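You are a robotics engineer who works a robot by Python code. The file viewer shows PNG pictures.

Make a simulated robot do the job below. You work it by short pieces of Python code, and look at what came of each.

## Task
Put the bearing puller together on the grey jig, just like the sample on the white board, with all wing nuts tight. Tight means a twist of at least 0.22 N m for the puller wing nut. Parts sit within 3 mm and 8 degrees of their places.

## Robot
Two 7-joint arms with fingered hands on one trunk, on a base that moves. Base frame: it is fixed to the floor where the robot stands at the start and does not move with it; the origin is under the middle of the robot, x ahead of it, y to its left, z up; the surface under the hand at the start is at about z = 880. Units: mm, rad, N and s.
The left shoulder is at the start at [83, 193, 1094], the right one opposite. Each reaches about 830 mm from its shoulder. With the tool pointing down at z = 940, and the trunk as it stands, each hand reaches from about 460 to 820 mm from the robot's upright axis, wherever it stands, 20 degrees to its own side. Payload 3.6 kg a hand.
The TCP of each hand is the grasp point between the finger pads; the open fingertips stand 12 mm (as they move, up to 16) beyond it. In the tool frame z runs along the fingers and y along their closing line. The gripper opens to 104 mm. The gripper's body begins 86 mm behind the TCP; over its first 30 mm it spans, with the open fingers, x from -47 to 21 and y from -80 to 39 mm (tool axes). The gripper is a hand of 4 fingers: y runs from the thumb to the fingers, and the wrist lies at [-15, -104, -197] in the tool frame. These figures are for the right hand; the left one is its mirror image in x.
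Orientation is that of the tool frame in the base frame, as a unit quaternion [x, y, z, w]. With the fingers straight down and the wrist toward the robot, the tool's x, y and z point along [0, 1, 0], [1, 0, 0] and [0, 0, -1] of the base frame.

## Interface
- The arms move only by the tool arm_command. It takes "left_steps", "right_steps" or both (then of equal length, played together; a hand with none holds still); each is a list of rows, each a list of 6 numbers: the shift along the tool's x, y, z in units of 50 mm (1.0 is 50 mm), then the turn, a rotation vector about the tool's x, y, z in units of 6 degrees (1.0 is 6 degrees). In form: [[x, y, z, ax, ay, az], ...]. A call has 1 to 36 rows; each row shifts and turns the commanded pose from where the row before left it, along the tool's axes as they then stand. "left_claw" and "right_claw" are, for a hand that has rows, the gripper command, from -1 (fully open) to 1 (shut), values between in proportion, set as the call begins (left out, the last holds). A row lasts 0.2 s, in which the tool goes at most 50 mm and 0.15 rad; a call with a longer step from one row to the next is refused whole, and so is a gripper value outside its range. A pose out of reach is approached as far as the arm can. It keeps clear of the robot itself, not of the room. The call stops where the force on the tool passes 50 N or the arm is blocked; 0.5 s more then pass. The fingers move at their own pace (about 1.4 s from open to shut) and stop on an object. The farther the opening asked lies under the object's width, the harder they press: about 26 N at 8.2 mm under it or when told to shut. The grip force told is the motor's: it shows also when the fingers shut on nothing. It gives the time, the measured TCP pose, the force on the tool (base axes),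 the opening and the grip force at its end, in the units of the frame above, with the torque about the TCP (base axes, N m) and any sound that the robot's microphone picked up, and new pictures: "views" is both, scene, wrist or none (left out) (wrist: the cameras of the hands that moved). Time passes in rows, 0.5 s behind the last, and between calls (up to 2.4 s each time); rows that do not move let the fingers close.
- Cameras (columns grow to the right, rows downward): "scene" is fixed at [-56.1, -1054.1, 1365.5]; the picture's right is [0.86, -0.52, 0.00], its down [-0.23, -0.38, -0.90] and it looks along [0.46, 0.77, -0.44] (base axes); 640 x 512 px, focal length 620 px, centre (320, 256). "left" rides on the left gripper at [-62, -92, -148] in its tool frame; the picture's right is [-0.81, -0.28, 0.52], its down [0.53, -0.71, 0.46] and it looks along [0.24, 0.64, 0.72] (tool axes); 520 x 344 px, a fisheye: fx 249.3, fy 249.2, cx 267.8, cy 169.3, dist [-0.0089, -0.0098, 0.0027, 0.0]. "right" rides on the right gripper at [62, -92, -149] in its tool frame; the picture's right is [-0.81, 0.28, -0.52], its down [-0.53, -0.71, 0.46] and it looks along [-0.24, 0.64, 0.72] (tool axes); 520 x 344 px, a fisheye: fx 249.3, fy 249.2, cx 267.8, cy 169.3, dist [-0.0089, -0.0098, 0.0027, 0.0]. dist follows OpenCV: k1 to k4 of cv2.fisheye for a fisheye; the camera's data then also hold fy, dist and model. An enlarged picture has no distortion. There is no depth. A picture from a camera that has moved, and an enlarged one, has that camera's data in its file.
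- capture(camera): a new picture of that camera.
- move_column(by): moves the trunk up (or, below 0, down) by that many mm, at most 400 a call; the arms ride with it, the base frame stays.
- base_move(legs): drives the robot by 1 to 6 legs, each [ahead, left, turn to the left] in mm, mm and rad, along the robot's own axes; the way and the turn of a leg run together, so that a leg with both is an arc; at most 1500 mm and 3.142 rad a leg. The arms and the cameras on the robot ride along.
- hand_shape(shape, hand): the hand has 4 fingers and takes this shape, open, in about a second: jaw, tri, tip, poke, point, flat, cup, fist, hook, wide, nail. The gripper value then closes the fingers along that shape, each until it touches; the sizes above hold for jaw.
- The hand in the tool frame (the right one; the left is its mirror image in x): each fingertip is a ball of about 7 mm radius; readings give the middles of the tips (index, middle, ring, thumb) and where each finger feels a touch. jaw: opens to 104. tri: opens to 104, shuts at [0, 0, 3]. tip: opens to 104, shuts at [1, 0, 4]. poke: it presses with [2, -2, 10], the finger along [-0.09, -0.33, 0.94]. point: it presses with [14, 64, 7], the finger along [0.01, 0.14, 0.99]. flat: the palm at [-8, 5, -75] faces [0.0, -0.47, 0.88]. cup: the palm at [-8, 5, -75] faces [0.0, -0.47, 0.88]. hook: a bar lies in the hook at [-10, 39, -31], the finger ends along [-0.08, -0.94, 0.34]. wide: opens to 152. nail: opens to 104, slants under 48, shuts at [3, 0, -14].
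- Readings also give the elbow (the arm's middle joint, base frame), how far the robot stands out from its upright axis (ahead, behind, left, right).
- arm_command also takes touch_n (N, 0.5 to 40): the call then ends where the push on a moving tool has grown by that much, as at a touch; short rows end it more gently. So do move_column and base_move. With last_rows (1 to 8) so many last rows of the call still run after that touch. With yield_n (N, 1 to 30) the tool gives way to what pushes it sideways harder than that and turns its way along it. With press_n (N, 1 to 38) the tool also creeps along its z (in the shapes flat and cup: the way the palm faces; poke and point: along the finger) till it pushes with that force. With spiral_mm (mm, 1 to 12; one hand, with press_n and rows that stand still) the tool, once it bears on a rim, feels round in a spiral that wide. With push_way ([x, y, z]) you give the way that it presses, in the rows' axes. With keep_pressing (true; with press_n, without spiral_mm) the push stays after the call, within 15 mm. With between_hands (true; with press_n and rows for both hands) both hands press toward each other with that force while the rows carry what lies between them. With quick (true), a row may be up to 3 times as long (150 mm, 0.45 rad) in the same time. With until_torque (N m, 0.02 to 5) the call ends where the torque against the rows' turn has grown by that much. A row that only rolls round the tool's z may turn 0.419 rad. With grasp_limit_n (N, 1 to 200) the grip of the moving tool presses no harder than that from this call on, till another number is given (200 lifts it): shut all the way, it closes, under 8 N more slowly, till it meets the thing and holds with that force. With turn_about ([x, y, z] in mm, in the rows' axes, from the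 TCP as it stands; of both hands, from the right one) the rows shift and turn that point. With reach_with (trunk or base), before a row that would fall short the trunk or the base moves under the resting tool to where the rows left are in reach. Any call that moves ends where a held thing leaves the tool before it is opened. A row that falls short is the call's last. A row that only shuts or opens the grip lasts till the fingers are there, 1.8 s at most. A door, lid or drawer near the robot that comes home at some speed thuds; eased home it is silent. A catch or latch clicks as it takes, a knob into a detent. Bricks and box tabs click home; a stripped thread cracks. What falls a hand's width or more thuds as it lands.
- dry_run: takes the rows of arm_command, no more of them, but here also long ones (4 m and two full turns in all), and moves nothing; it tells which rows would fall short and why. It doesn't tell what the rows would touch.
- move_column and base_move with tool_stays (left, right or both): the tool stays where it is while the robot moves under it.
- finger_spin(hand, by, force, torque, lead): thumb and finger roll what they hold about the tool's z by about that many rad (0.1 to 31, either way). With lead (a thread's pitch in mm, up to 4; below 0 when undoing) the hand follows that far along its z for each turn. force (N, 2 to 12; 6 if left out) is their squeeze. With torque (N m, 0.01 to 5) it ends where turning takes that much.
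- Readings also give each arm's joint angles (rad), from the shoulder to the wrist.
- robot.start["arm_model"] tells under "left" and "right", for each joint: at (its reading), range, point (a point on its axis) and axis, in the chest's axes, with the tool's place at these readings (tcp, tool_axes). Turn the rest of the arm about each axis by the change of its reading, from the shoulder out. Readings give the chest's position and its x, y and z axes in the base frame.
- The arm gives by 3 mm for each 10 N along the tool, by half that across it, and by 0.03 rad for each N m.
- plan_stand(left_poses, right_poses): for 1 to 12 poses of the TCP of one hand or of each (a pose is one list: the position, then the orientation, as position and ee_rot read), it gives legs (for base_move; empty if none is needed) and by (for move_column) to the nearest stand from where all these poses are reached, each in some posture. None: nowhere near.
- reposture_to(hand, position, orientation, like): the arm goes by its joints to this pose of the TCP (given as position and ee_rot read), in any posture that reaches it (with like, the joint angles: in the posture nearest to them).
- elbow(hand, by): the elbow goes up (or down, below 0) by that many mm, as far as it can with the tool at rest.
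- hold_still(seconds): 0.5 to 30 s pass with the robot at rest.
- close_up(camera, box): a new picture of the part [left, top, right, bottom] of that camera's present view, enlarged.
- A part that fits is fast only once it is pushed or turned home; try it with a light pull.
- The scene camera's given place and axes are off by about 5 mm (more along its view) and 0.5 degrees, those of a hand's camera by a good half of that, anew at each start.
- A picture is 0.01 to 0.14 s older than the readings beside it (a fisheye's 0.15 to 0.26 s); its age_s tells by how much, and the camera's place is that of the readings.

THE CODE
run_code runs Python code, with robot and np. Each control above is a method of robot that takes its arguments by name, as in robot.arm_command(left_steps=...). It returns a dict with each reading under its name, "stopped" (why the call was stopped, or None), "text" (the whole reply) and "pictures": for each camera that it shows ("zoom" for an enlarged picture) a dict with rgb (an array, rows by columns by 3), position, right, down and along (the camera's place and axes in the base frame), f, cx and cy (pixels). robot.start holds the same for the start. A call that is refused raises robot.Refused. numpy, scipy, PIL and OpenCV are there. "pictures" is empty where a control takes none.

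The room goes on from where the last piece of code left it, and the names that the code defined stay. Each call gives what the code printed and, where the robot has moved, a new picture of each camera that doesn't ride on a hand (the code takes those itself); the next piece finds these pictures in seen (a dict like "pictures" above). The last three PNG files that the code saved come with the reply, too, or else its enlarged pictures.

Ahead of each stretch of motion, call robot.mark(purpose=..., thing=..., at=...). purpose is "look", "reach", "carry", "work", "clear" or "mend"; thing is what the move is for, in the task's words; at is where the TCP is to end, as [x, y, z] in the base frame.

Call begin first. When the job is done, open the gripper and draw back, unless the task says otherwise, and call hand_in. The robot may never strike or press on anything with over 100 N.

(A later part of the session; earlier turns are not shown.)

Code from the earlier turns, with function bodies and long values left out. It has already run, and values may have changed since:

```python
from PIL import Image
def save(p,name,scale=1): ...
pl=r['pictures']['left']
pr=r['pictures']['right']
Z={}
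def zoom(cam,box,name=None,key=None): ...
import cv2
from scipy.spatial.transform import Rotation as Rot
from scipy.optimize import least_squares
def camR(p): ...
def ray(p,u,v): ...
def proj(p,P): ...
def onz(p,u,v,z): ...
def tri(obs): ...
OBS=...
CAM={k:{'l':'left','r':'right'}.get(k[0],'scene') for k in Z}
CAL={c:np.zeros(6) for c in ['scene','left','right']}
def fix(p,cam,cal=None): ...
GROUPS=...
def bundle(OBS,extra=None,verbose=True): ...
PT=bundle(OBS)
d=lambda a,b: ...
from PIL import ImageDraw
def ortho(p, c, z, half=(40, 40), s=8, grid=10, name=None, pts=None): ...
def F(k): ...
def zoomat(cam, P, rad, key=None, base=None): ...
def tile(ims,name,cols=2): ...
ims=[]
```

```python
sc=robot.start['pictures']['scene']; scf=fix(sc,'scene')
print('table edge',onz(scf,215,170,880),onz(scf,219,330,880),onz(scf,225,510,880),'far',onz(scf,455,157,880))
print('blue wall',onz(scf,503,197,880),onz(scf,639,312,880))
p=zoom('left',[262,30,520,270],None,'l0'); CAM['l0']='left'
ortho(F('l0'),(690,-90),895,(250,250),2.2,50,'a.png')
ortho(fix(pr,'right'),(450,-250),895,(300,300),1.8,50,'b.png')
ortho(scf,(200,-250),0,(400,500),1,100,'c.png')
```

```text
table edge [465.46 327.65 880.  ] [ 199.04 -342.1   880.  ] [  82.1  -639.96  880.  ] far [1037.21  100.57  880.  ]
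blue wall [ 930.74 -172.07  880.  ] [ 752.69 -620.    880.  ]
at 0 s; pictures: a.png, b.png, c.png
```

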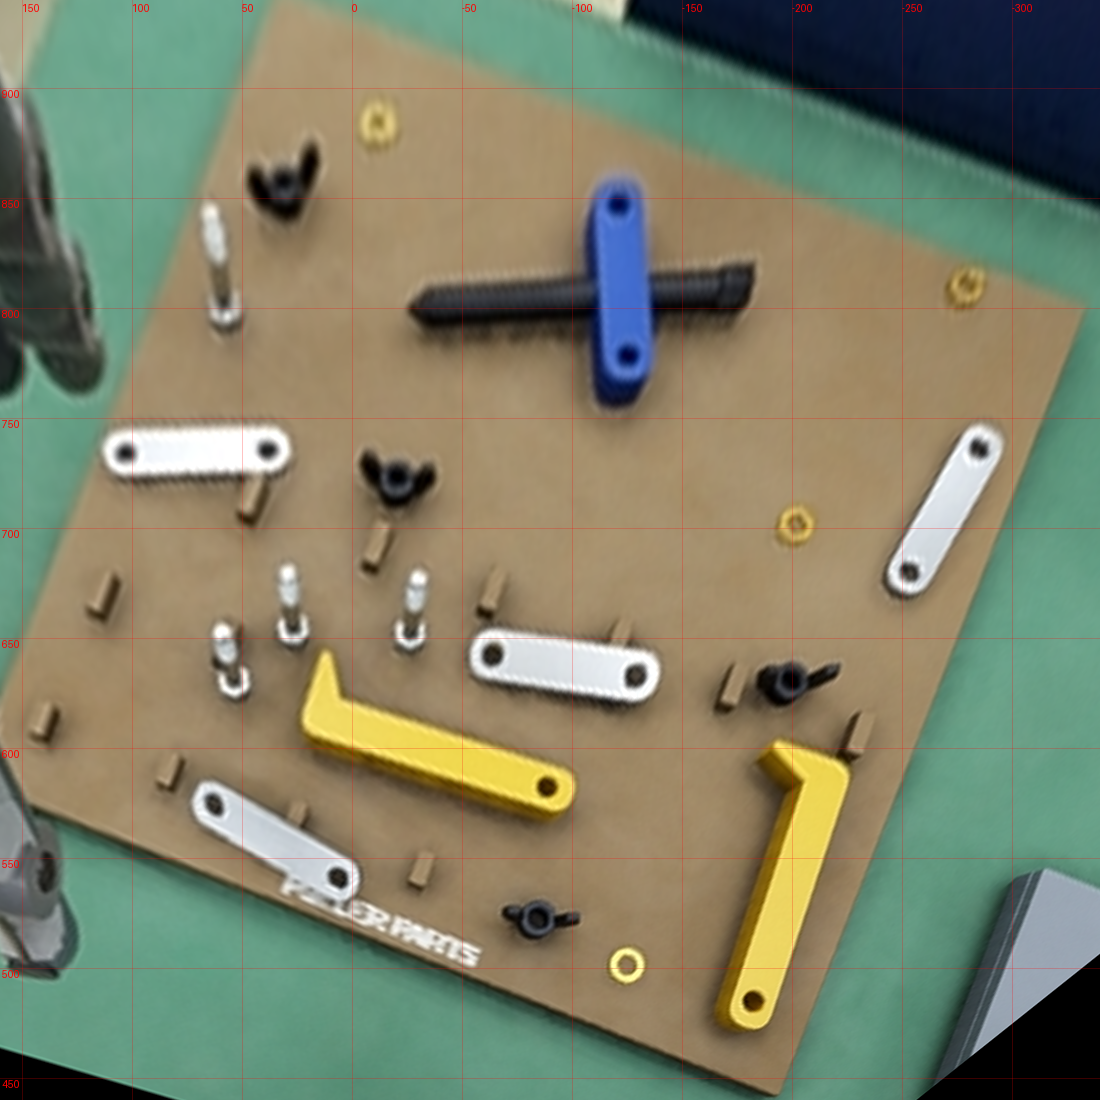

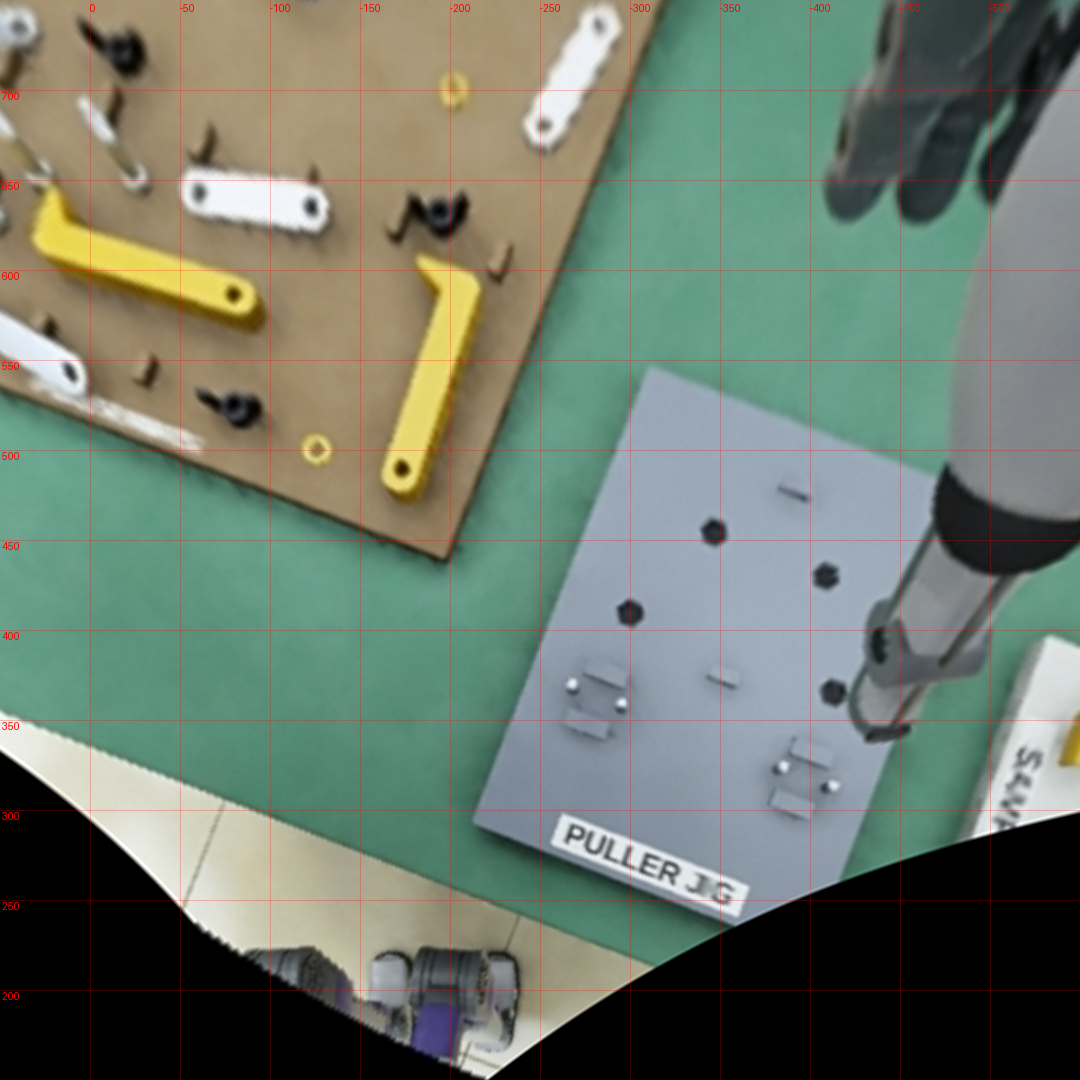

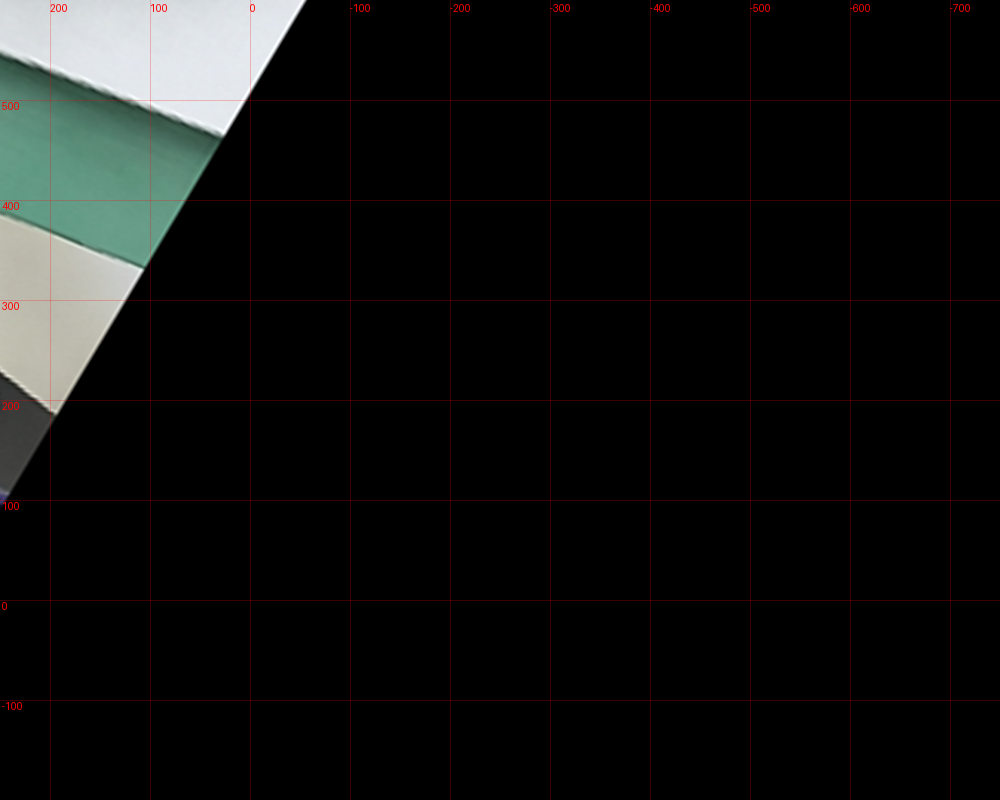

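```python
AM=robot.start['arm_model']
ST=dict(robot.start)
def Rpsi(psi):
    a=np.radians(psi); return np.array([[-np.sin(a),np.cos(a),0],[np.cos(a),np.sin(a),0],[0,0,-1]]).T
def quat(R): return Rot.from_matrix(R).as_quat().tolist()
def fk(hand,q,st=None):
    st=st or ST; m=AM[hand]; R=np.eye(3); t=np.zeros(3); pts=[]
    for i in range(7):
        a=np.array(m['axis'][i]);a/=np.linalg.norm(a); p=np.array(m['point'][i]); pts.append(R@p+t)
        Ri=Rot.from_rotvec(a*(q[i]-m['at'][i])).as_matrix()
        t=R@(p-Ri@p)+t; R=R@Ri
    C=np.array(st['chest axes']).T; c=np.array(st['chest position'])
    return C@(R@np.array(m['tcp'])+t)+c, C@R@np.array(m['tool_axes']).T, [C@p+c for p in pts]
def ik(hand,P,R,q0,w=0.02):
    lo,hi=np.array(AM[hand]['range']).T; q0=np.clip(np.array(q0,float),lo+1e-3,hi-1e-3)
    def res(q):
        p,Rq,_=fk(hand,q); return np.concatenate([(p-P)/100,Rot.from_matrix(R.T@Rq).as_rotvec(),w*(q-q0)])
    s=least_squares(res,q0,bounds=(lo,hi)); return s.x,np.linalg.norm(s.fun[:3])*100,np.linalg.norm(s.fun[3:6])
def pose(hand,st=None):
    st=st or ST; return np.array(st[hand+'_position'],float),Rot.from_quat(st[hand+'_ee_rot']).as_matrix()
def rows_for(p0,R0,poses):
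    rows=[]
    for p,R in poses:
        rows.append(list(R0.T@(np.array(p)-p0)/50)+list(Rot.from_matrix(R0.T@R).as_rotvec()/np.radians(6))); p0,R0=np.array(p,float),R
    return [[float(v) for v in r] for r in rows]
def dry(hand,wps):
    p0,R0=pose(hand)
    r=robot.dry_run(**{hand+'_steps':rows_for(p0,R0,[(w[:3],Rpsi(w[3])) for w in wps])}); return r
print(fk('right',ST['right_joint angles'])[0],fk('left',ST['left_joint angles'])[0])
r=dry('right',[(650,-26,980,0),(797,57,925,10),(885,-12,895,10)]); print(r)
r=dry('right',[(540,-198,980,-50),(540,-198,900,-111),(360,-280,950,-20),(360,-280,910,68)]); print(r['text'])
r=dry('right',[(400,-410,950,45),(400,-410,900,93),(400,-410,900,150)]); print(r['text'])
r=dry('left',[(650,-26,980,0),(797,57,925,-10),(885,-12,895,-10)]); print(r['text'])
r=dry('left',[(650,-26,980,0),(410,-300,950,-50),(364,-413,925,-50),(400,-410,900,-86)]); print(r['text'])
```

```text
[ 370.63 -341.98 1114.71] [ 533.46   67.72 1082.93]
{'stopped': None, 'text': 'right hand would fall short: row 1, 2, 3 (row 1: joint 2 at its end (1 is at the shoulder); short by 74.0 mm and 0.0 rad; no clear posture reaches the last pose from here; it does with the base 200.0 mm ahead and 0.0 to the left; with reach_with the robot looks for a place from which the rows are in reach)\nright fingertips at the last pose, as now bent (base frame): [[941.0, 4.0, 892.0], [945.0, -13.0, 891.0], [948.0, -29.0, 895.0], [827.0, -22.0, 893.0]]', 'right hand would fall short': 'row 1, 2, 3 (row 1: joint 2 at its end (1 is at the shoulder); short by 74.0 mm and 0.0 rad; no clear posture reaches the last pose from here; it does with the base 200.0 mm ahead and 0.0 to the left; with reach_with the robot looks for a place from which the rows are in reach)', 'right fingertips at the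 last pose, as now bent (base frame)': [[941.0, 4.0, 892.0], [945.0, -13.0, 891.0], [948.0, -29.0, 895.0], [827.0, -22.0, 893.0]], 'pictures': {}}
right hand would fall short: row 2, 3, 4 (row 2: joint 2, 6 at its end (1 is at the shoulder); short by 35.0 mm and 0.471 rad; another posture of the arm reaches the last pose; with reach_with the robot looks for a place from which the rows are in reach)
right fingertips at the last pose, as now bent (base frame): [[376.0, -224.0, 907.0], [393.0, -229.0, 906.0], [408.0, -236.0, 910.0], [338.0, -335.0, 908.0]]
every row is in reach
right fingertips at the last pose, as now bent (base frame): [[347.0, -386.0, 897.0], [355.0, -371.0, 896.0], [363.0, -356.0, 900.0], [451.0, -439.0, 898.0]]
left hand would fall short: row 2, 3 (row 2: joint 7 at its end (1 is at the shoulder); short by 24.0 mm and 0.017 rad; no clear posture reaches the last pose from here; it does with the base 200.0 mm ahead and 0.0 to the left; with reach_with the robot looks for a place from which the rows are in reach)
left fingertips at the last pose, as now bent (base frame): [[939.0, -27.0, 891.0], [943.0, -11.0, 890.0], [947.0, 6.0, 894.0], [825.0, -1.0, 892.0]]
left hand would fall short: row 3, 4 (row 3: the arm would meet the robot's body; short by 94.0 mm and 0.0 rad; no clear posture reaches the last pose from here; it does with the base 0.0 mm ahead and -100.0 to the left; it does with the tool turned by [-0.349, -0.401, 0.0] rad about the base axes; with reach_with the robot looks for a place from which the rows are in reach)
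left fingertips at the last pose, as now bent (base frame): [[396.0, -468.0, 896.0], [413.0, -467.0, 895.0], [430.0, -467.0, 899.0], [394.0, -351.0, 897.0]]
at 0 s; pictures: scene
```

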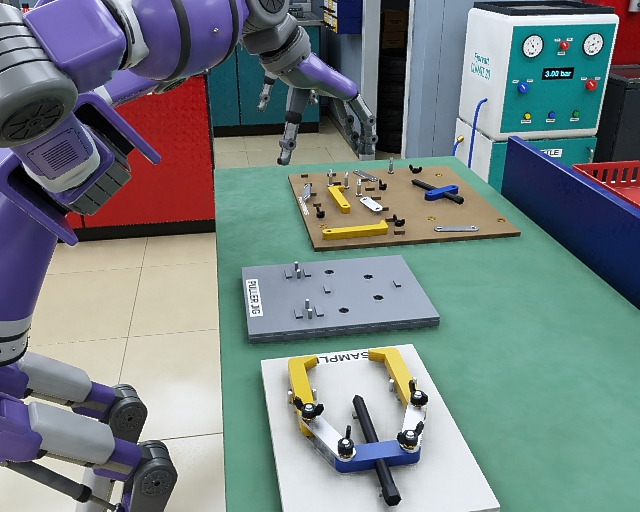

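```python
def P7(x,y,z,psi): return [x,y,z]+quat(Rpsi(psi))
allp=[P7(885,-12,890,10),P7(797,57,925,10),P7(812,-281,890,0),P7(734,70,890,1),P7(555,34,895,-30),P7(848,30,895,25),P7(396,-411,900,93.6),P7(430,-324,900,43.5),P7(360,-282,905,68.5),P7(545,-200,897,-111),P7(708,-269,890,60),P7(800,-119,897,3.6)]
print(robot.plan_stand(right_poses=allp)['text'])
print(robot.plan_stand(right_poses=allp[:9]+allp[10:])['text'])
for z in [(160,163),(75,245),(20,360),(60,200)]:
    dd=ray(scf,*z); o=scf['position']; print(z,[o+dd*(y-o[1])/dd[1] for y in (-120,0)])
rng=np.random.default_rng(0)
def best_ik(hand,P,psi,base=(0,0,0),n=12):
    c,s=np.cos(np.radians(base[2])),np.sin(np.radians(base[2])); Rb=np.array([[c,-s,0],[s,c,0],[0,0,1]])
    Pl=Rb.T@(np.array(P,float)-[base[0],base[1],0]); Rl=Rb.T@Rpsi(psi)
    lo,hi=np.array(AM[hand]['range']).T; out=[]
    for i in range(n):
        q,e,a=ik(hand,Pl,Rl,rng.uniform(lo,hi),w=0.001)
        if e<1 and a<0.01: out.append(q)
    return out
import time
t=time.time()
for psi in [-111,-60,0,69,120,159,200]:
    o=best_ik('right',(545,-200,897),psi,n=8); print(psi)
    for q in o: print('   ',q,fk('right',q)[2][3].round())
print(time.time()-t)
```

```text
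legs: [[75.0, 75.0, 0.0], [0.0, 0.0, 0.524]]
by: 0.0
legs: [[75.0, 75.0, 0.0], [0.0, 0.0, 0.524]]
by: 0.0
(160, 163) [array([ 206.66, -120.  , 1064.68]), array([ 240.35,    0.  , 1025.98])]
(75, 245) [array([  59.63, -120.  ,  958.18]), array([ 74.44,   0.  , 905.81])]
(20, 360) [array([ -54.07, -120.  ,  784.88]), array([-53.85,   0.  , 710.28])]
(60, 200) [array([  51.4 , -120.  , 1033.95]), array([ 65.16,   0.  , 991.31])]
-111
    [ 2.33  0.46 -1.87  1.41 -1.56  2.01 -0.32] [ 372. -305. 1140.]
    [ 2.33  0.46 -1.87  1.41 -1.56  2.01 -0.32] [ 372. -305. 1140.]
    [ 2.4   0.44 -1.97  1.41 -1.49  1.94 -0.32] [ 371. -299. 1156.]
-60
    [-0.52  2.57  0.95  1.87 -1.79  1.54 -0.87] [ 335. -342. 1205.]
    [ 2.05  0.7  -1.45  1.87  0.96 -2.01  2.07] [ 340. -370. 1073.]
    [ 2.05  0.7  -1.45  1.87  0.96 -2.01  2.07] [ 340. -370. 1073.]
    [ 2.05  0.7  -1.45  1.87  0.96 -2.01  2.07] [ 340. -370. 1073.]
    [ 2.05  0.7  -1.45  1.87  0.96 -2.01  2.07] [ 340. -370. 1073.]
0
    [ 1.17  0.12 -0.    2.06  0.13 -2.01  0.06] [ 280. -228.  854.]
    [ 1.56  0.91 -0.84  2.06  0.84 -1.55  0.89] [ 267. -425.  995.]
    [ 1.27  0.62 -0.4   2.06 -2.54  1.81 -2.54] [ 271. -363.  912.]
    [-1.15  2.11  1.76  2.06  0.97 -1.32  1.07] [ 266. -445. 1071.]
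69
    [ 2.3   1.02 -1.78  1.64 -1.08  0.97  2.4 ] [ 269. -443. 1116.]
    [ 2.8  -0.19  2.57  1.64  1.38  1.24  0.83] [ 343. -150. 1263.]
    [-0.32  2.36  0.54  1.64 -0.41  0.68  1.97] [ 280. -402. 1219.]
    [ 1.33  0.35 -0.    1.64 -2.1   2.01  2.38] [ 305. -300.  902.]
    [-1.15  2.12  1.79  1.64  1.88 -1.13 -0.67] [ 269. -443. 1071.]
    [-0.6   2.18  1.01  1.64 -0.87  0.84  2.28] [ 271. -434. 1157.]
    [ 1.79  0.98 -1.07  1.64 -1.38  1.25  2.51] [ 271. -436. 1039.]
120
    [ 1.72  0.56 -0.69  1.15  1.64 -2.01 -1.5 ] [ 342. -342. 1002.]
    [ 1.82  0.64 -0.93  1.15  1.81 -1.89 -1.52] [ 339. -359. 1027.]
159
    [ 2.16  0.49 -1.6   0.9   2.08 -2.   -2.26] [ 372. -312. 1097.]
    [ 2.5  -0.19  2.57  0.9   0.67  1.83  0.03] [ 381. -150. 1180.]
200
    [ 2.34  0.36 -2.01  0.98 -1.08  2.01  0.22] [ 381. -276. 1140.]
    [ 2.34  0.35 -2.01  0.98  2.07 -2.01 -2.92] [ 381. -276. 1140.]
    [ 2.34  0.36 -2.01  0.98 -1.08  2.01  0.22] [ 381. -276. 1140.]
24.880064249038696
at 0 s; pictures: scene
```

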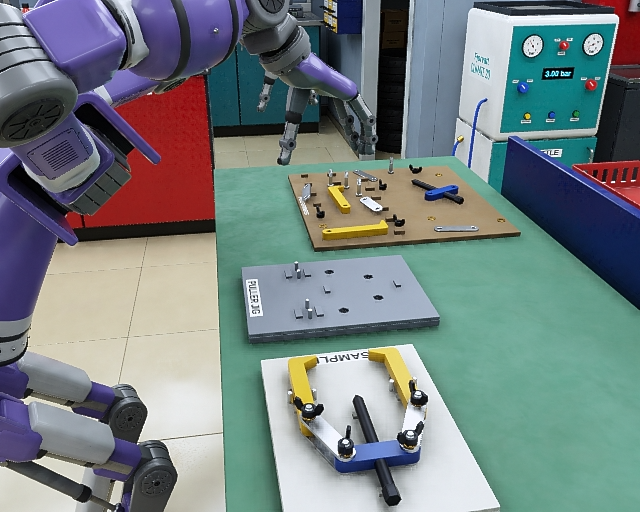

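```python
def rv(a,t):
    a=np.asarray(a,float);K=np.array([[0,-a[2],a[1]],[a[2],0,-a[0]],[-a[1],a[0],0]]);return np.eye(3)+np.sin(t)*K+(1-np.cos(t))*K@K
def sub1(a,p,q):
    p=p-a*(a@p);q=q-a*(a@q);return np.arctan2(a@np.cross(p,q),p@q)
def dec3(a1,a2,a3,R):
    p=a3;q=R@a3;c=a1@a2
    al=(c*(a2@p)-a1@q)/(c*c-1);be=(c*(a1@q)-a2@p)/(c*c-1);n=np.cross(a1,a2)
    g2=(1-al*al-be*be-2*al*be*c)/(n@n)
    if g2<0: return []
    out=[]
    for sg in (1,-1):
        z=al*a1+be*a2+sg*np.sqrt(g2)*n
        t2=sub1(a2,p,z);t1=sub1(a1,z,q);Rr=(rv(a1,t1)@rv(a2,t2)).T@R
        v=np.cross(a3,[0.3,0.5,0.81]);out.append([t1,t2,sub1(a3,v,Rr@v)])
    return out
class Arm:
    def __init__(s,hand):
        m=AM[hand];s.a=[np.array(a)/np.linalg.norm(a) for a in m['axis']];s.p=[np.array(p) for p in m['point']];s.at=np.array(m['at'])
        s.lo,s.hi=np.array(m['range']).T;s.S=s.p[1];s.W=s.p[5];s.T=Rot.from_matrix(np.array(m['tool_axes']).T).as_matrix();s.wt=s.T.T@(s.W-np.array(m['tcp']))
        s.q4=np.linspace(0.3,s.hi[3],400);s.W4=np.array([rv(s.a[3],q-s.at[3])@(s.W-s.p[3])+s.p[3]-s.S for q in s.q4]);s.L=np.linalg.norm(s.W4,axis=1)
    def solve(s,P,R,C,c,phis=np.radians(np.arange(-180,180,10))):
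        Pl=C.T@(np.array(P,float)-c);Rl=C.T@R;w=Pl+Rl@s.wt-s.S;L=np.linalg.norm(w)
        if L>s.L.max() or L<s.L.min(): return []
        q4=np.interp(-L,-s.L,s.q4);R4=rv(s.a[3],q4-s.at[3]);w0=R4@(s.W-s.p[3])+s.p[3]-s.S
        u=w/L;u0=w0/np.linalg.norm(w0);n=np.cross(u0,u);R0=rv(n/np.linalg.norm(n),np.arccos(u0@u));out=[]
        for ph in phis:
            Rs=rv(u,ph)@R0;el=C@(Rs@(s.p[3]-s.S)+s.S)+c
            for d1 in dec3(*s.a[:3],Rs):
                for d2 in dec3(*s.a[4:],(Rs@R4).T@Rl@s.T.T):
                    q=s.at+np.array(d1+[q4-s.at[3]]+d2);mid=(s.lo+s.hi)/2;q=(q-mid+np.pi)%(2*np.pi)-np.pi+mid
                    out.append((min((q-s.lo).min(),(s.hi-q).min()),q,el))
        return out
ARM={h:Arm(h) for h in ('left','right')}
C0=Rot.from_matrix(np.array(robot.start['chest axes']).T).as_matrix();c0=np.array(robot.start['chest position'])
def chest(base,dz=0):
    Rb=rv([0,0,1],np.radians(base[2]));return Rb@C0,Rb@c0+[base[0],base[1],dz]
def best(hand,P,psi,base,dz=0,sb=lambda q:q[1]<1.5):
    o=[x for x in ARM[hand].solve(P,Rpsi(psi),*chest(base,dz)) if sb(x[1]) and x[1][5]<0 and x[2][2]>1000 and x[1][1]>0.0]
    return max(o,key=lambda x:x[0]) if o else (-9,None,None)
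NEED={'W4':(885,-12,890,20),'B1':(797,57,925,20),'W3':(812,-281,890,0),'LD':(734,70,890,1),'LC':(555,34,895,-30),'N4':(848,30,895,25),'l2':(396,-411,900,93.6),'l1':(430,-324,900,43.5),'jA':(360,-282,905,68.5),'JA':(545,-200,897,-111),'LA':(708,-269,890,60),'C':(800,-119,897,3.6),'jB':(316,-394,905,68.5),'H4':(364,-413,925,0),'H1':(408,-300,925,0),'N1':(520,-84,895,0)}
print('     ',list(NEED))
for base in [(75,75,30),(75,75,20),(75,75,10),(75,50,20),(90,60,15),(100,100,0),(60,40,30),(100,50,0),(120,150,0)]:
    for dz in (0,50):
        print(base,dz,np.array([best('right',v[:3],v[3],base,dz)[0] for v in NEED.values()]))
```

```text
['W4', 'B1', 'W3', 'LD', 'LC', 'N4', 'l2', 'l1', 'jA', 'JA', 'LA', 'C', 'jB', 'H4', 'H1', 'N1']
(75, 75, 30) 0 [ 0.97  0.78  0.97  0.63  0.02  0.97  0.13  0.49  0.34 -0.06  0.6   0.93  0.18  0.42  0.12 -9.  ]
(75, 75, 30) 50 [ 0.98  0.94  1.11  0.65  0.04  1.03  0.2   0.52  0.36  0.07  0.74  0.94  0.26  0.54  0.11 -9.  ]
(75, 75, 20) 0 [ 0.78  0.85  1.01  0.7   0.15  0.94  0.18  0.41  0.33 -0.03  0.73  0.9   0.21  0.43  0.05 -9.  ]
(75, 75, 20) 50 [ 0.75  0.9   1.09  0.77  0.17  1.02  0.25  0.47  0.34  0.01  0.79  0.97  0.29  0.43  0.04 -9.  ]
(75, 75, 10) 0 [-9.    0.84  0.97  0.72  0.29  0.78  0.2   0.43  0.3   0.05  0.73  0.86  0.26  0.36  0.01 -9.  ]
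(75, 75, 10) 50 [-9.    0.92  0.95  0.8   0.3   0.75  0.26  0.44  0.31  0.01  0.77  1.01  0.34  0.36  0.01 -9.  ]
(75, 50, 20) 0 [ 0.77  0.85  1.02  0.69  0.2   0.95  0.19  0.37  0.24 -0.04  0.73  0.89  0.27  0.33 -9.   -9.  ]
(75, 50, 20) 50 [ 0.74  0.9   1.08  0.76  0.22  1.    0.25  0.38  0.25 -0.07  0.79  0.94  0.34  0.33 -9.   -9.  ]
(90, 60, 15) 0 [ 0.78  0.8   0.94  0.65  0.2   0.93  0.18  0.36  0.23 -0.03  0.76  0.87  0.3   0.32 -9.   -9.  ]
(90, 60, 15) 50 [ 0.75  0.92  1.1   0.78  0.22  1.01  0.24  0.37  0.24 -0.08  0.8   0.96  0.36  0.32 -9.   -9.  ]
(100, 100, 0) 0 [-9.    0.77  0.89  0.74  0.29  0.64  0.13  0.47  0.33  0.1   0.73  0.91  0.29  0.4   0.05 -9.  ]
(100, 100, 0) 50 [-9.    0.78  0.86  0.81  0.31  0.63  0.28  0.48  0.35  0.05  0.77  0.96  0.35  0.4   0.05 -9.  ]
(60, 40, 30) 0 [ 0.87  0.79  0.97  0.68  0.14  0.95  0.16  0.41  0.29 -0.11  0.67  0.84  0.26  0.4   0.01 -9.  ]
(60, 40, 30) 50 [ 0.85  0.95  1.11  0.71  0.15  1.04  0.23  0.43  0.3  -0.    0.81  0.99  0.3   0.4   0.01 -9.  ]
(100, 50, 0) 0 [-9.    0.65  0.93  0.68  0.38  0.51  0.26  0.3   0.17  0.04  0.76  0.87  0.35  0.21 -9.   -9.  ]
(100, 50, 0) 50 [-9.    0.65  1.    0.68  0.42  0.49  0.3   0.31  0.18 -0.02  0.82  0.95  0.44  0.21 -9.    0.  ]
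(120, 150, 0) 0 [ 0.58  0.87  0.87  0.76  0.14  0.84  0.08  0.57  0.35  0.15  0.63  0.91  0.26  0.59  0.19 -9.  ]
(120, 150, 0) 50 [ 0.53  0.91  0.84  0.79  0.16  0.83  0.22  0.63  0.43  0.13  0.68  0.98  0.32  0.59  0.19 -9.  ]
at 0 s; pictures: none, as the robot has not moved
```

```python
NEED2={'W4':((885,-12,890),[20,40]),'B1':((797,57,925),[20,40]),'W3':((812,-281,890),[0,20]),'W1':((501,-126,890),[0,45,80]),'LC':((555,34,895),[-30]),'l2':((396,-411,900),[93.6]),'l1':((430,-324,900),[43.5]),'jA':((375,-288,905),[68.5]),'JA':((530,-195,897),[-111]),'jB':((330,-400,905),[68.5]),'H4':((364,-413,925),[30]),'H1':((408,-300,925),[30]),'N1':((520,-84,895),[0])}
print('     ',list(NEED2))
res=[]
t=time.time()
for dx in (20,50,80,110):
  for dy in (50,100,150,200):
    for h in (0,15,30,45):
        base=(dx,dy,h)
        if best('right',(885,-12,890),20,base)[0]<0: continue
        m=np.array([max(best('right',v[0],ps,base,0)[0] for ps in v[1]) for v in NEED2.values()])
        res.append((np.sort(m)[:3].clip(-0.5).sum(),base,m))
res.sort(key=lambda x:-x[0])
for r_ in res[:14]: print(r_[1],r_[2])
print(time.time()-t, ARM['right'].L.max(),ARM['right'].L.min())
```

```text
['W4', 'B1', 'W3', 'W1', 'LC', 'l2', 'l1', 'jA', 'JA', 'jB', 'H4', 'H1', 'N1']
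(80, 200, 15) [ 0.56  0.88  0.4   0.52  0.03 -0.02  0.45  0.3  -0.01  0.1   0.35  0.43  0.02]
(110, 150, 0) [ 0.37  0.89  0.78  0.45  0.17  0.08  0.59  0.37  0.14  0.27  0.42  0.42 -9.  ]
(110, 100, 0) [ 0.35  0.8   0.94  0.36  0.26  0.14  0.45  0.37  0.03  0.28  0.5   0.24 -9.  ]
(80, 100, 15) [ 0.68  0.87  0.99  0.35  0.15  0.14  0.52  0.38 -0.    0.24  0.46  0.31 -9.  ]
(20, 50, 45) [ 0.73  0.88  0.9   0.41 -0.02  0.08  0.42  0.3   0.39  0.21  0.34  0.42 -9.  ]
(20, 100, 45) [ 0.66  0.96  0.61  0.44  0.02  0.03  0.43  0.3   0.45  0.14  0.33  0.43 -9.  ]
(80, 50, 15) [ 0.65  0.88  0.96  0.26  0.26  0.21  0.34  0.26 -0.08  0.28  0.43  0.13 -9.  ]
(110, 100, 15) [ 0.95  0.87  1.03  0.25  0.06  0.17  0.41  0.39 -0.03  0.19  0.42  0.27 -9.  ]
(50, 50, 30) [ 0.77  0.87  1.07  0.3   0.15  0.15  0.46  0.37 -0.12  0.25  0.38  0.26 -9.  ]
(50, 150, 30) [ 0.7   0.92  0.64  0.47  0.01  0.01  0.38  0.27  0.2   0.15  0.35  0.47 -9.  ]
(50, 100, 30) [ 0.76  0.9   0.92  0.41  0.06  0.1   0.48  0.33 -0.06  0.17  0.39  0.45 -9.  ]
(110, 50, 15) [ 0.96  0.86  0.99  0.15  0.17  0.25  0.29  0.21 -0.1   0.3   0.45  0.09 -9.  ]
(80, 150, 15) [ 0.66  0.92  0.8   0.46  0.07  0.03  0.46  0.33 -0.08  0.21  0.39  0.5  -9.  ]
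(80, 50, 30) [ 0.97  0.87  0.97  0.2   0.05  0.15  0.42  0.31 -0.16  0.23  0.41  0.22 -9.  ]
47.79112410545349 602.0373985366705 241.95888043301778
at 0 s; pictures: none, as the robot has not moved
```

```python
for pp in [P7(700,0,925,20),P7(750,30,925,20),P7(797,57,925,20),P7(885,-12,890,20),P7(812,-281,890,0),P7(520,-84,895,0),P7(430,-150,895,0),P7(530,-195,897,-111)]:
    print(pp[:3],robot.plan_stand(right_poses=[pp])['text'].replace('\n',' '))
ims=[]
NP={'N1':(520,-84),'N2':(627,-196),'N3':(716,-20),'N4':(845,30)}
for n,q in NP.items():
    p=zoomat('left',(q[0],q[1],900),32,key='l'+n,base=pl); ims.append(Image.fromarray(p['rgb']).resize((480,480)))
tile(ims,'a.png')
ims=[]
for n,q in NP.items():
    p=zoomat('scene',(q[0],q[1],900),32,key='s'+n,base=sc); ims.append(Image.fromarray(p['rgb']))
tile(ims,'b.png')
```

```text
[700, 0, 925] legs: [[75.0, 75.0, 0.0]] by: 0.0
[750, 30, 925] legs: [[75.0, 75.0, 0.0], [0.0, 0.0, 0.262]] by: 0.0
[797, 57, 925] legs: [[75.0, 75.0, 0.0], [0.0, 0.0, 0.524]] by: 0.0
[885, -12, 890] legs: [[600.0, 600.0, 0.0]] by: 0.0
[812, -281, 890] legs: [[75.0, 75.0, 0.0], [0.0, 0.0, 0.524]] by: 0.0
[520, -84, 895] legs: [] by: 0.0
[430, -150, 895] legs: [] by: 0.0
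[530, -195, 897] legs: [] by: 0.0
at 0 s; pictures: scene, a.png, b.png
```

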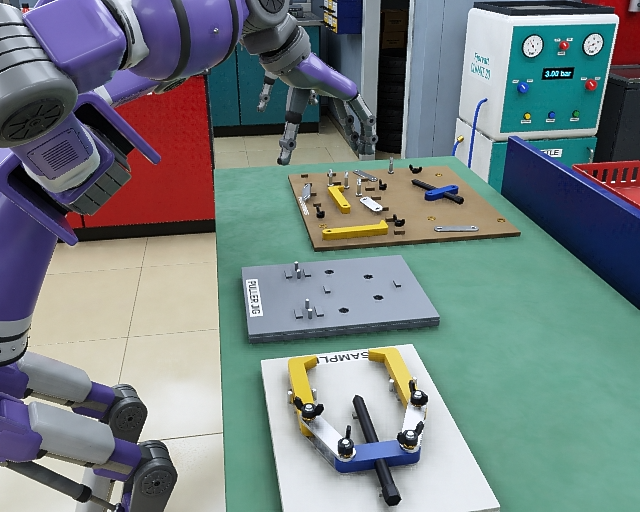

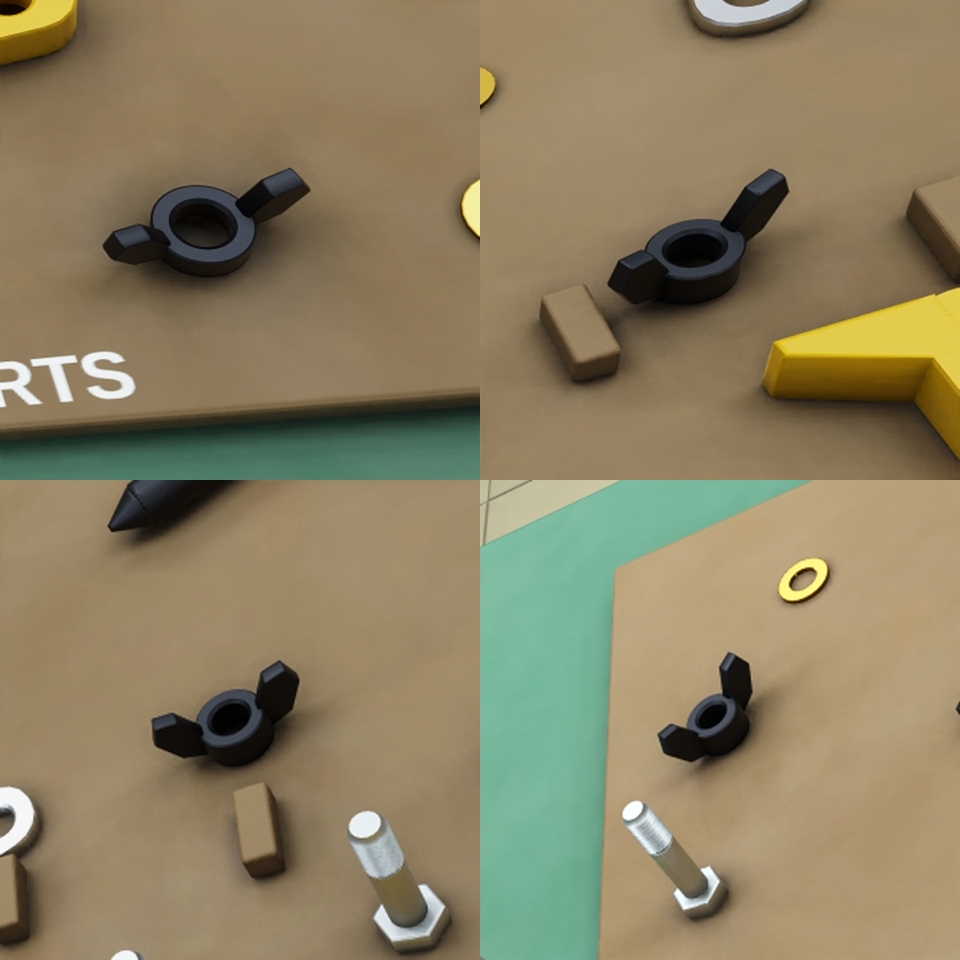

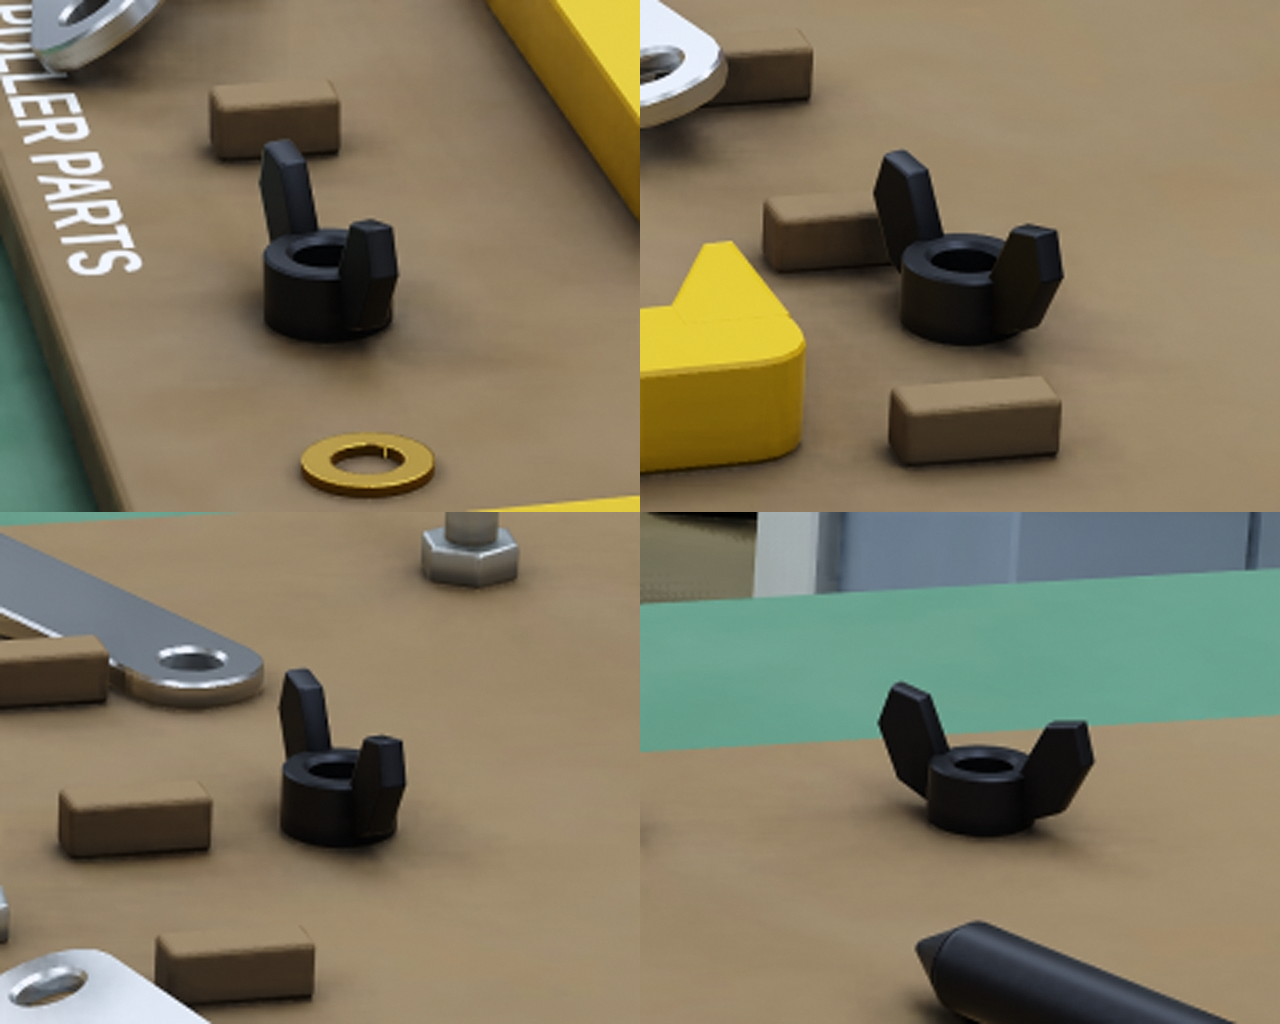

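```python
k=520/480
NO={'N1':[((200,221),(328,255)),((113,243),(278,146)),((292,178),(372,226))],
'N2':[((215,246),(325,260)),((148,267),(255,156)),((292,178),(398,231))],
'N3':[((231,236),(339,257)),((164,240),(298,162)),((275,187),(384,230))],
'N4':[((232,235),(342,252)),((189,250),(261,175)),((254,179),(429,213))]}
NUT={}
for n,o in NO.items():
    X=[tri([(F('l'+n),a[0]*k,a[1]*k),(F('s'+n),*b)]) for a,b in o]
    w=X[1][0]-X[2][0]; NUT[n]=(X[0][0],np.degrees(np.arctan2(w[1],w[0])))
    print(n,X[0][0],X[1][0],X[2][0],'span',np.linalg.norm(w).round(1),'dir',NUT[n][1].round(1),np.round([x[1][0] for x in X],2))
p=zoomat('left',(535,-195,900),85,base=pl); ortho(p,(540,-195),904.6,(75,35),7,10,'a.png',pts=[PT['JA']])
p=zoomat('left',(600,-35,900),75,base=pl); ortho(p,(605,-35),904.6,(45,70),7,10,'b.png',pts=[PT['JB']])
p=zoomat('left',(800,-105,900),85,base=pl); ortho(p,(800,-105),904.6,(55,85),6,10,'c.png',pts=[PT['C1'],PT['C2']])
```

```text
N1 [521.81 -83.43 899.29] [523.59 -67.34 907.61] [519.37 -97.79 908.63] span 30.8 dir 82.1 [0.13 0.45 0.  ]
N2 [ 628.06 -197.02  899.54] [ 627.47 -181.71  908.1 ] [ 627.99 -210.86  908.33] span 29.2 dir 91.0 [0.3  0.24 0.05]
N3 [717.99 -20.62 899.78] [720.04  -7.54 909.16] [715.68 -33.79 908.3 ] span 26.6 dir 80.6 [0.18 0.15 0.36]
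N4 [849.48  30.36 899.68] [842.93  41.96 909.44] [853.49  16.53 908.58] span 27.6 dir 112.6 [0.15 0.25 0.19]
at 0 s; pictures: a.png, b.png, c.png
```

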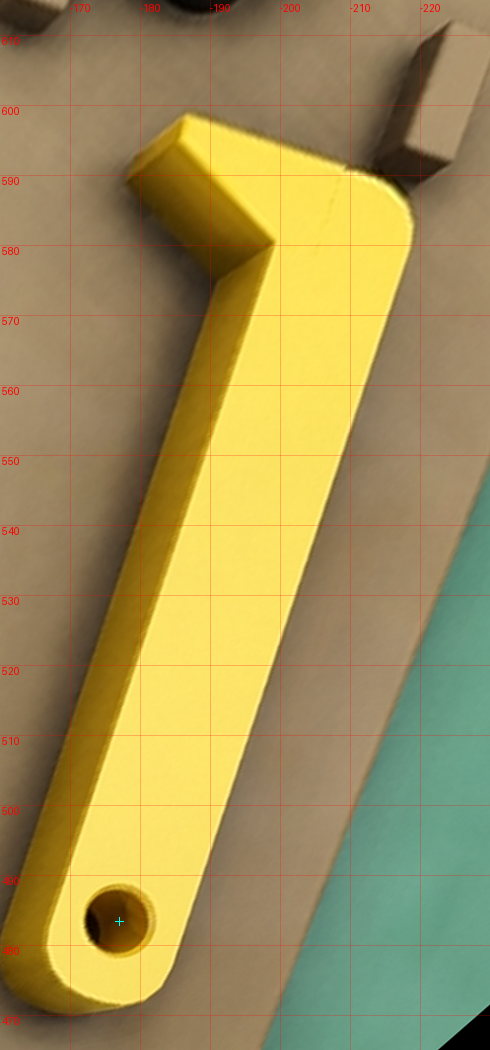

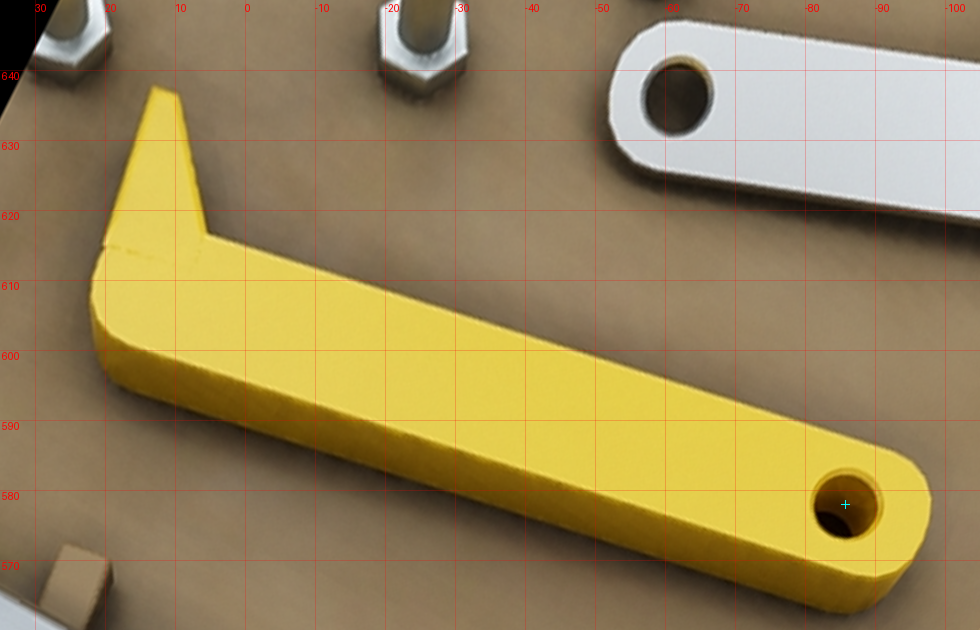

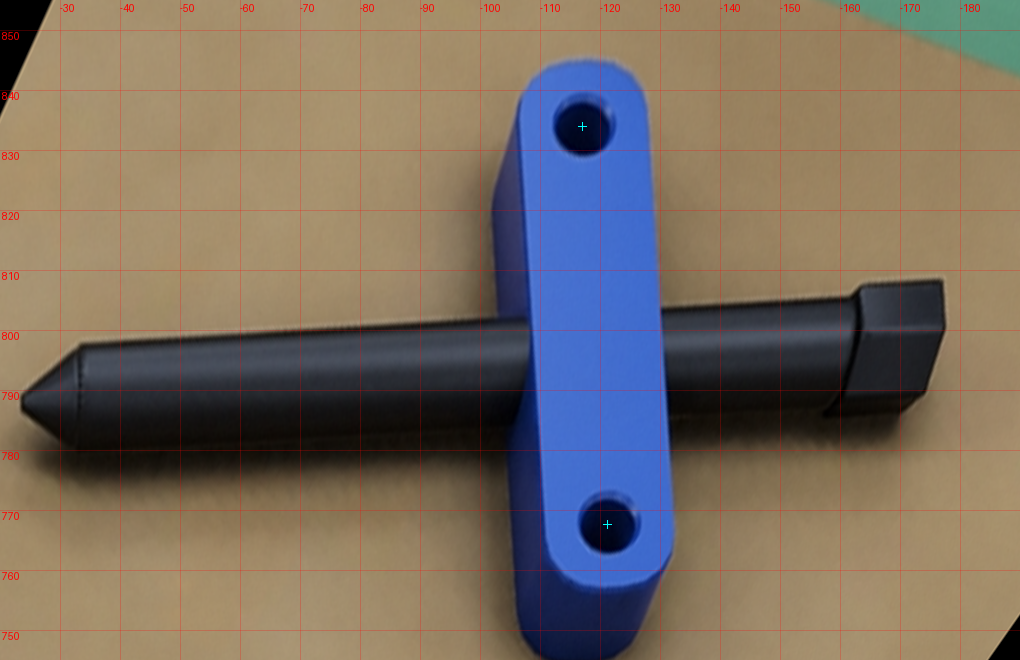

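```python
def upd(r,show=True):
    global ST
    ST={**ST,**{k:v for k,v in r.items() if k not in('pictures','text')}}
    if show: print(r['text'])
    return r
robot.mark(purpose='reach',thing='bolt',at=[651,-26,921])
r=upd(robot.base_move(legs=[[80,66,0.35]]))
r=upd(robot.hand_shape(shape='tip',hand='right'))
```

```text
t: 1.8
left_position: [546.5, 325.9, 1081.8]
left_ee_rot: [0.574, 0.819, 0.0, 0.0]
left_force: [0.5, 0.2, 0.9]
left_ft_torque: [-0.02, 0.0, 0.02]
left_opening: 103.6
left_finger_force: 0.0
left_shape: jaw
left_fingertips: [[-5.9, 58.1, 3.7], [10.8, 58.6, 4.2], [27.9, 59.5, -0.1], [-0.4, -59.5, 2.3]]
left_joint angles: [2.236, 0.515, -1.059, 1.852, -1.993, 1.883, -1.998]
left_elbow: [297.6, 509.0, 1130.7]
right_position: [533.8, -114.8, 1116.2]
right_ee_rot: [0.573, 0.819, 0.001, 0.0]
right_force: [-0.4, -0.8, 0.7]
right_ft_torque: [0.01, 0.02, 0.01]
right_opening: 103.7
right_finger_force: 0.0
right_shape: jaw
right_fingertips: [[5.8, 57.5, 3.1], [-10.9, 58.4, 4.1], [-28.0, 58.9, 0.1], [-0.2, -60.1, 2.4]]
right_joint angles: [1.213, 2.248, -0.187, 2.185, 2.077, -1.061, 0.417]
right_elbow: [208.6, -335.6, 1264.7]
trunk travel left (down, up): [-325.0, 211.0]
robot x, y, heading: [63.9, 75.1, 0.35]
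stands out: [610.0, 279.0, 396.0, 515.0]
chest position: [130.6, 102.8, 1103.6]
chest axes: [[0.788, 0.2872, -0.5446], [-0.3426, 0.9395, -0.0003], [0.5115, 0.1868, 0.8387]]
t: 2.7
left_position: [546.5, 325.9, 1082.0]
left_ee_rot: [0.573, 0.82, 0.0, 0.0]
left_force: [0.1, 0.2, -0.1]
left_ft_torque: [-0.01, 0.02, 0.02]
left_opening: 103.6
left_finger_force: 0.1
left_shape: jaw
left_fingertips: [[-5.9, 58.1, 3.7], [10.8, 58.6, 4.2], [27.9, 59.5, -0.1], [-0.4, -59.5, 2.3]]
left_joint angles: [2.236, 0.515, -1.059, 1.852, -1.993, 1.883, -1.998]
left_elbow: [298.7, 509.2, 1133.3]
right_position: [533.9, -114.8, 1116.2]
right_ee_rot: [0.573, 0.819, 0.001, 0.0]
right_force: [-0.6, 0.3, -0.3]
right_ft_torque: [0.01, 0.04, 0.04]
right_opening: 97.8
right_finger_force: 0.1
right_shape: tip
right_fingertips: [[-0.1, 57.1, 2.2], [-8.7, -3.2, -42.1], [-25.2, -7.3, -50.7], [-0.2, -60.1, 2.4]]
right_joint angles: [1.213, 2.248, -0.187, 2.185, 2.077, -1.061, 0.417]
right_elbow: [208.6, -335.6, 1264.7]
trunk travel left (down, up): [-325.0, 211.0]
robot x, y, heading: [64.1, 75.4, 0.352]
stands out: [610.0, 279.0, 396.0, 515.0]
chest position: [130.6, 102.7, 1103.7]
chest axes: [[0.788, 0.2877, -0.5444], [-0.3429, 0.9394, 0.0], [0.5114, 0.1867, 0.8388]]
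at 3 s; pictures: scene
```

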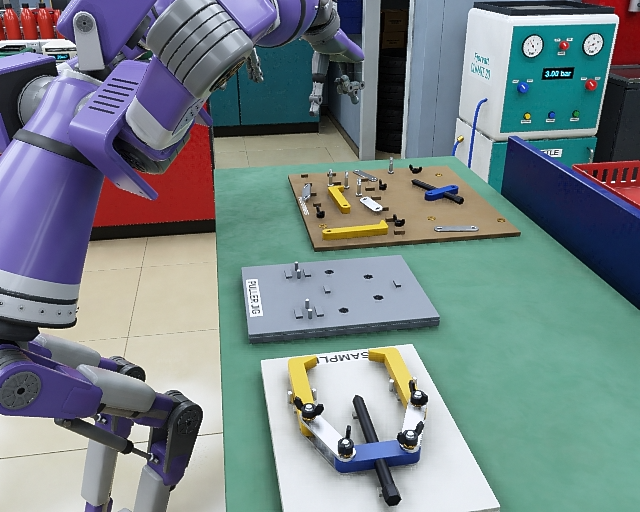

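```python
def cap(cam='right',name=None):
    p=robot.capture(camera=cam)['pictures'][cam]
    if name: save(p,name,2)
    return p
pr=cap('right','a.png')
def circ(p,c,z,r0,tol=1.2,sign=0,arc=None,it=3,fixr=False):
    c=np.array(c[:2],float); g=p['rgb'].astype(np.float32); g=cv2.GaussianBlur(g,(0,0),0.7)
    th=np.radians(np.arange(0,360,5) if arc is None else np.arange(arc[0],arc[1],4)); r=r0
    for i in range(it):
        rs=np.arange(r-tol,r+tol,0.04)
        P=np.stack([c[0]+np.outer(np.cos(th),rs),c[1]+np.outer(np.sin(th),rs),np.full((len(th),len(rs)),float(z))],-1)
        uv=proj(p,P).astype(np.float32); s=cv2.remap(g,uv[...,0],uv[...,1],cv2.INTER_CUBIC)
        dv=s[:,4:]-s[:,:-4]; m=np.linalg.norm(dv,axis=2) if sign==0 else sign*dv.sum(2)
        j=m.argmax(1); rr=rs[2:-2][j]; E=c+np.stack([np.cos(th)*rr,np.sin(th)*rr],1)
        s_=least_squares(lambda x:np.linalg.norm(E-x[:2],axis=1)-(r0 if fixr else x[2]),[c[0],c[1],r],loss='cauchy',f_scale=0.1)
        c=s_.x[:2]; r=r0 if fixr else s_.x[2]; tol=max(tol*0.6,0.5)
    return np.array([c[0],c[1],z,r]),float(np.median(np.abs(s_.fun)))
def look(cam,base,items,name,half=14,s=12,cols=4,tag=None):
    ims=[];out={}
    for n,(q,r0) in items.items():
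        key=(tag+n) if tag else None
        p=zoomat(cam,q,half*1.4,key=key,base=base)
        c,e=circ(p,q,q[2],r0,tol=1.8); out[n]=(c,key,proj(p,c[:3]))
        print(n,c,'d',c[:2]-q[:2],round(e,2))
        ims.append(ortho(p,q,q[2],(half,half),s,5,pts=[c]))
    tile(ims,name,cols); return out
it={n:(PT[n],8) for n in ['W1','W2','W4']}; it.update({n:(PT[n],5) for n in ['JA','JB','LAa','LDa','LDb','LBa','LCb']}); it.update({n:(PT[n],2.8) for n in ['B2','B3','B4','B1']})
o=look('right',pr,it,'b.png',half=11,s=12,tag='v1')
```

```text
W1 [ 502.72 -125.51  892.27    7.91] d [1.19 0.37] 0.02
W2 [ 702.69 -203.42  892.27    8.23] d [-0.21  0.09] 0.33
W4 [887.53 -11.36 892.26   7.91] d [2.22 0.61] 0.09
JA [ 484.57 -176.52  904.62    4.56] d [1.15 0.51] 0.03
JB [578.73 -85.56 904.6    4.57] d [0.84 0.28] 0.03
LAa [ 679.27 -252.65  894.62    4.94] d [-0.85  0.61] 0.3
LDa [734.1  102.89 894.69   4.64] d [0.79 0.23] 0.1
LDb [735.47  38.75 894.84   4.56] d [0.92 0.6 ] 0.09
LBa [641.21 -63.35 898.06   5.  ] d [ 1.02 -0.15] 0.18
LCb [539.91   6.21 899.74   4.06] d [ 0.76 -0.34] 0.22
B2 [652.09 -25.94 931.11   3.01] d [1.21 0.43] 0.03
B3 [654.24  26.88 931.09   3.01] d [1.01 0.31] 0.04
B4 [630.33  53.72 931.07   3.04] d [1.26 0.31] 0.03
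B1 [799.84  58.05 931.1    2.99] d [2.42 1.08] 0.06
at 8 s; pictures: a.png, b.png
```

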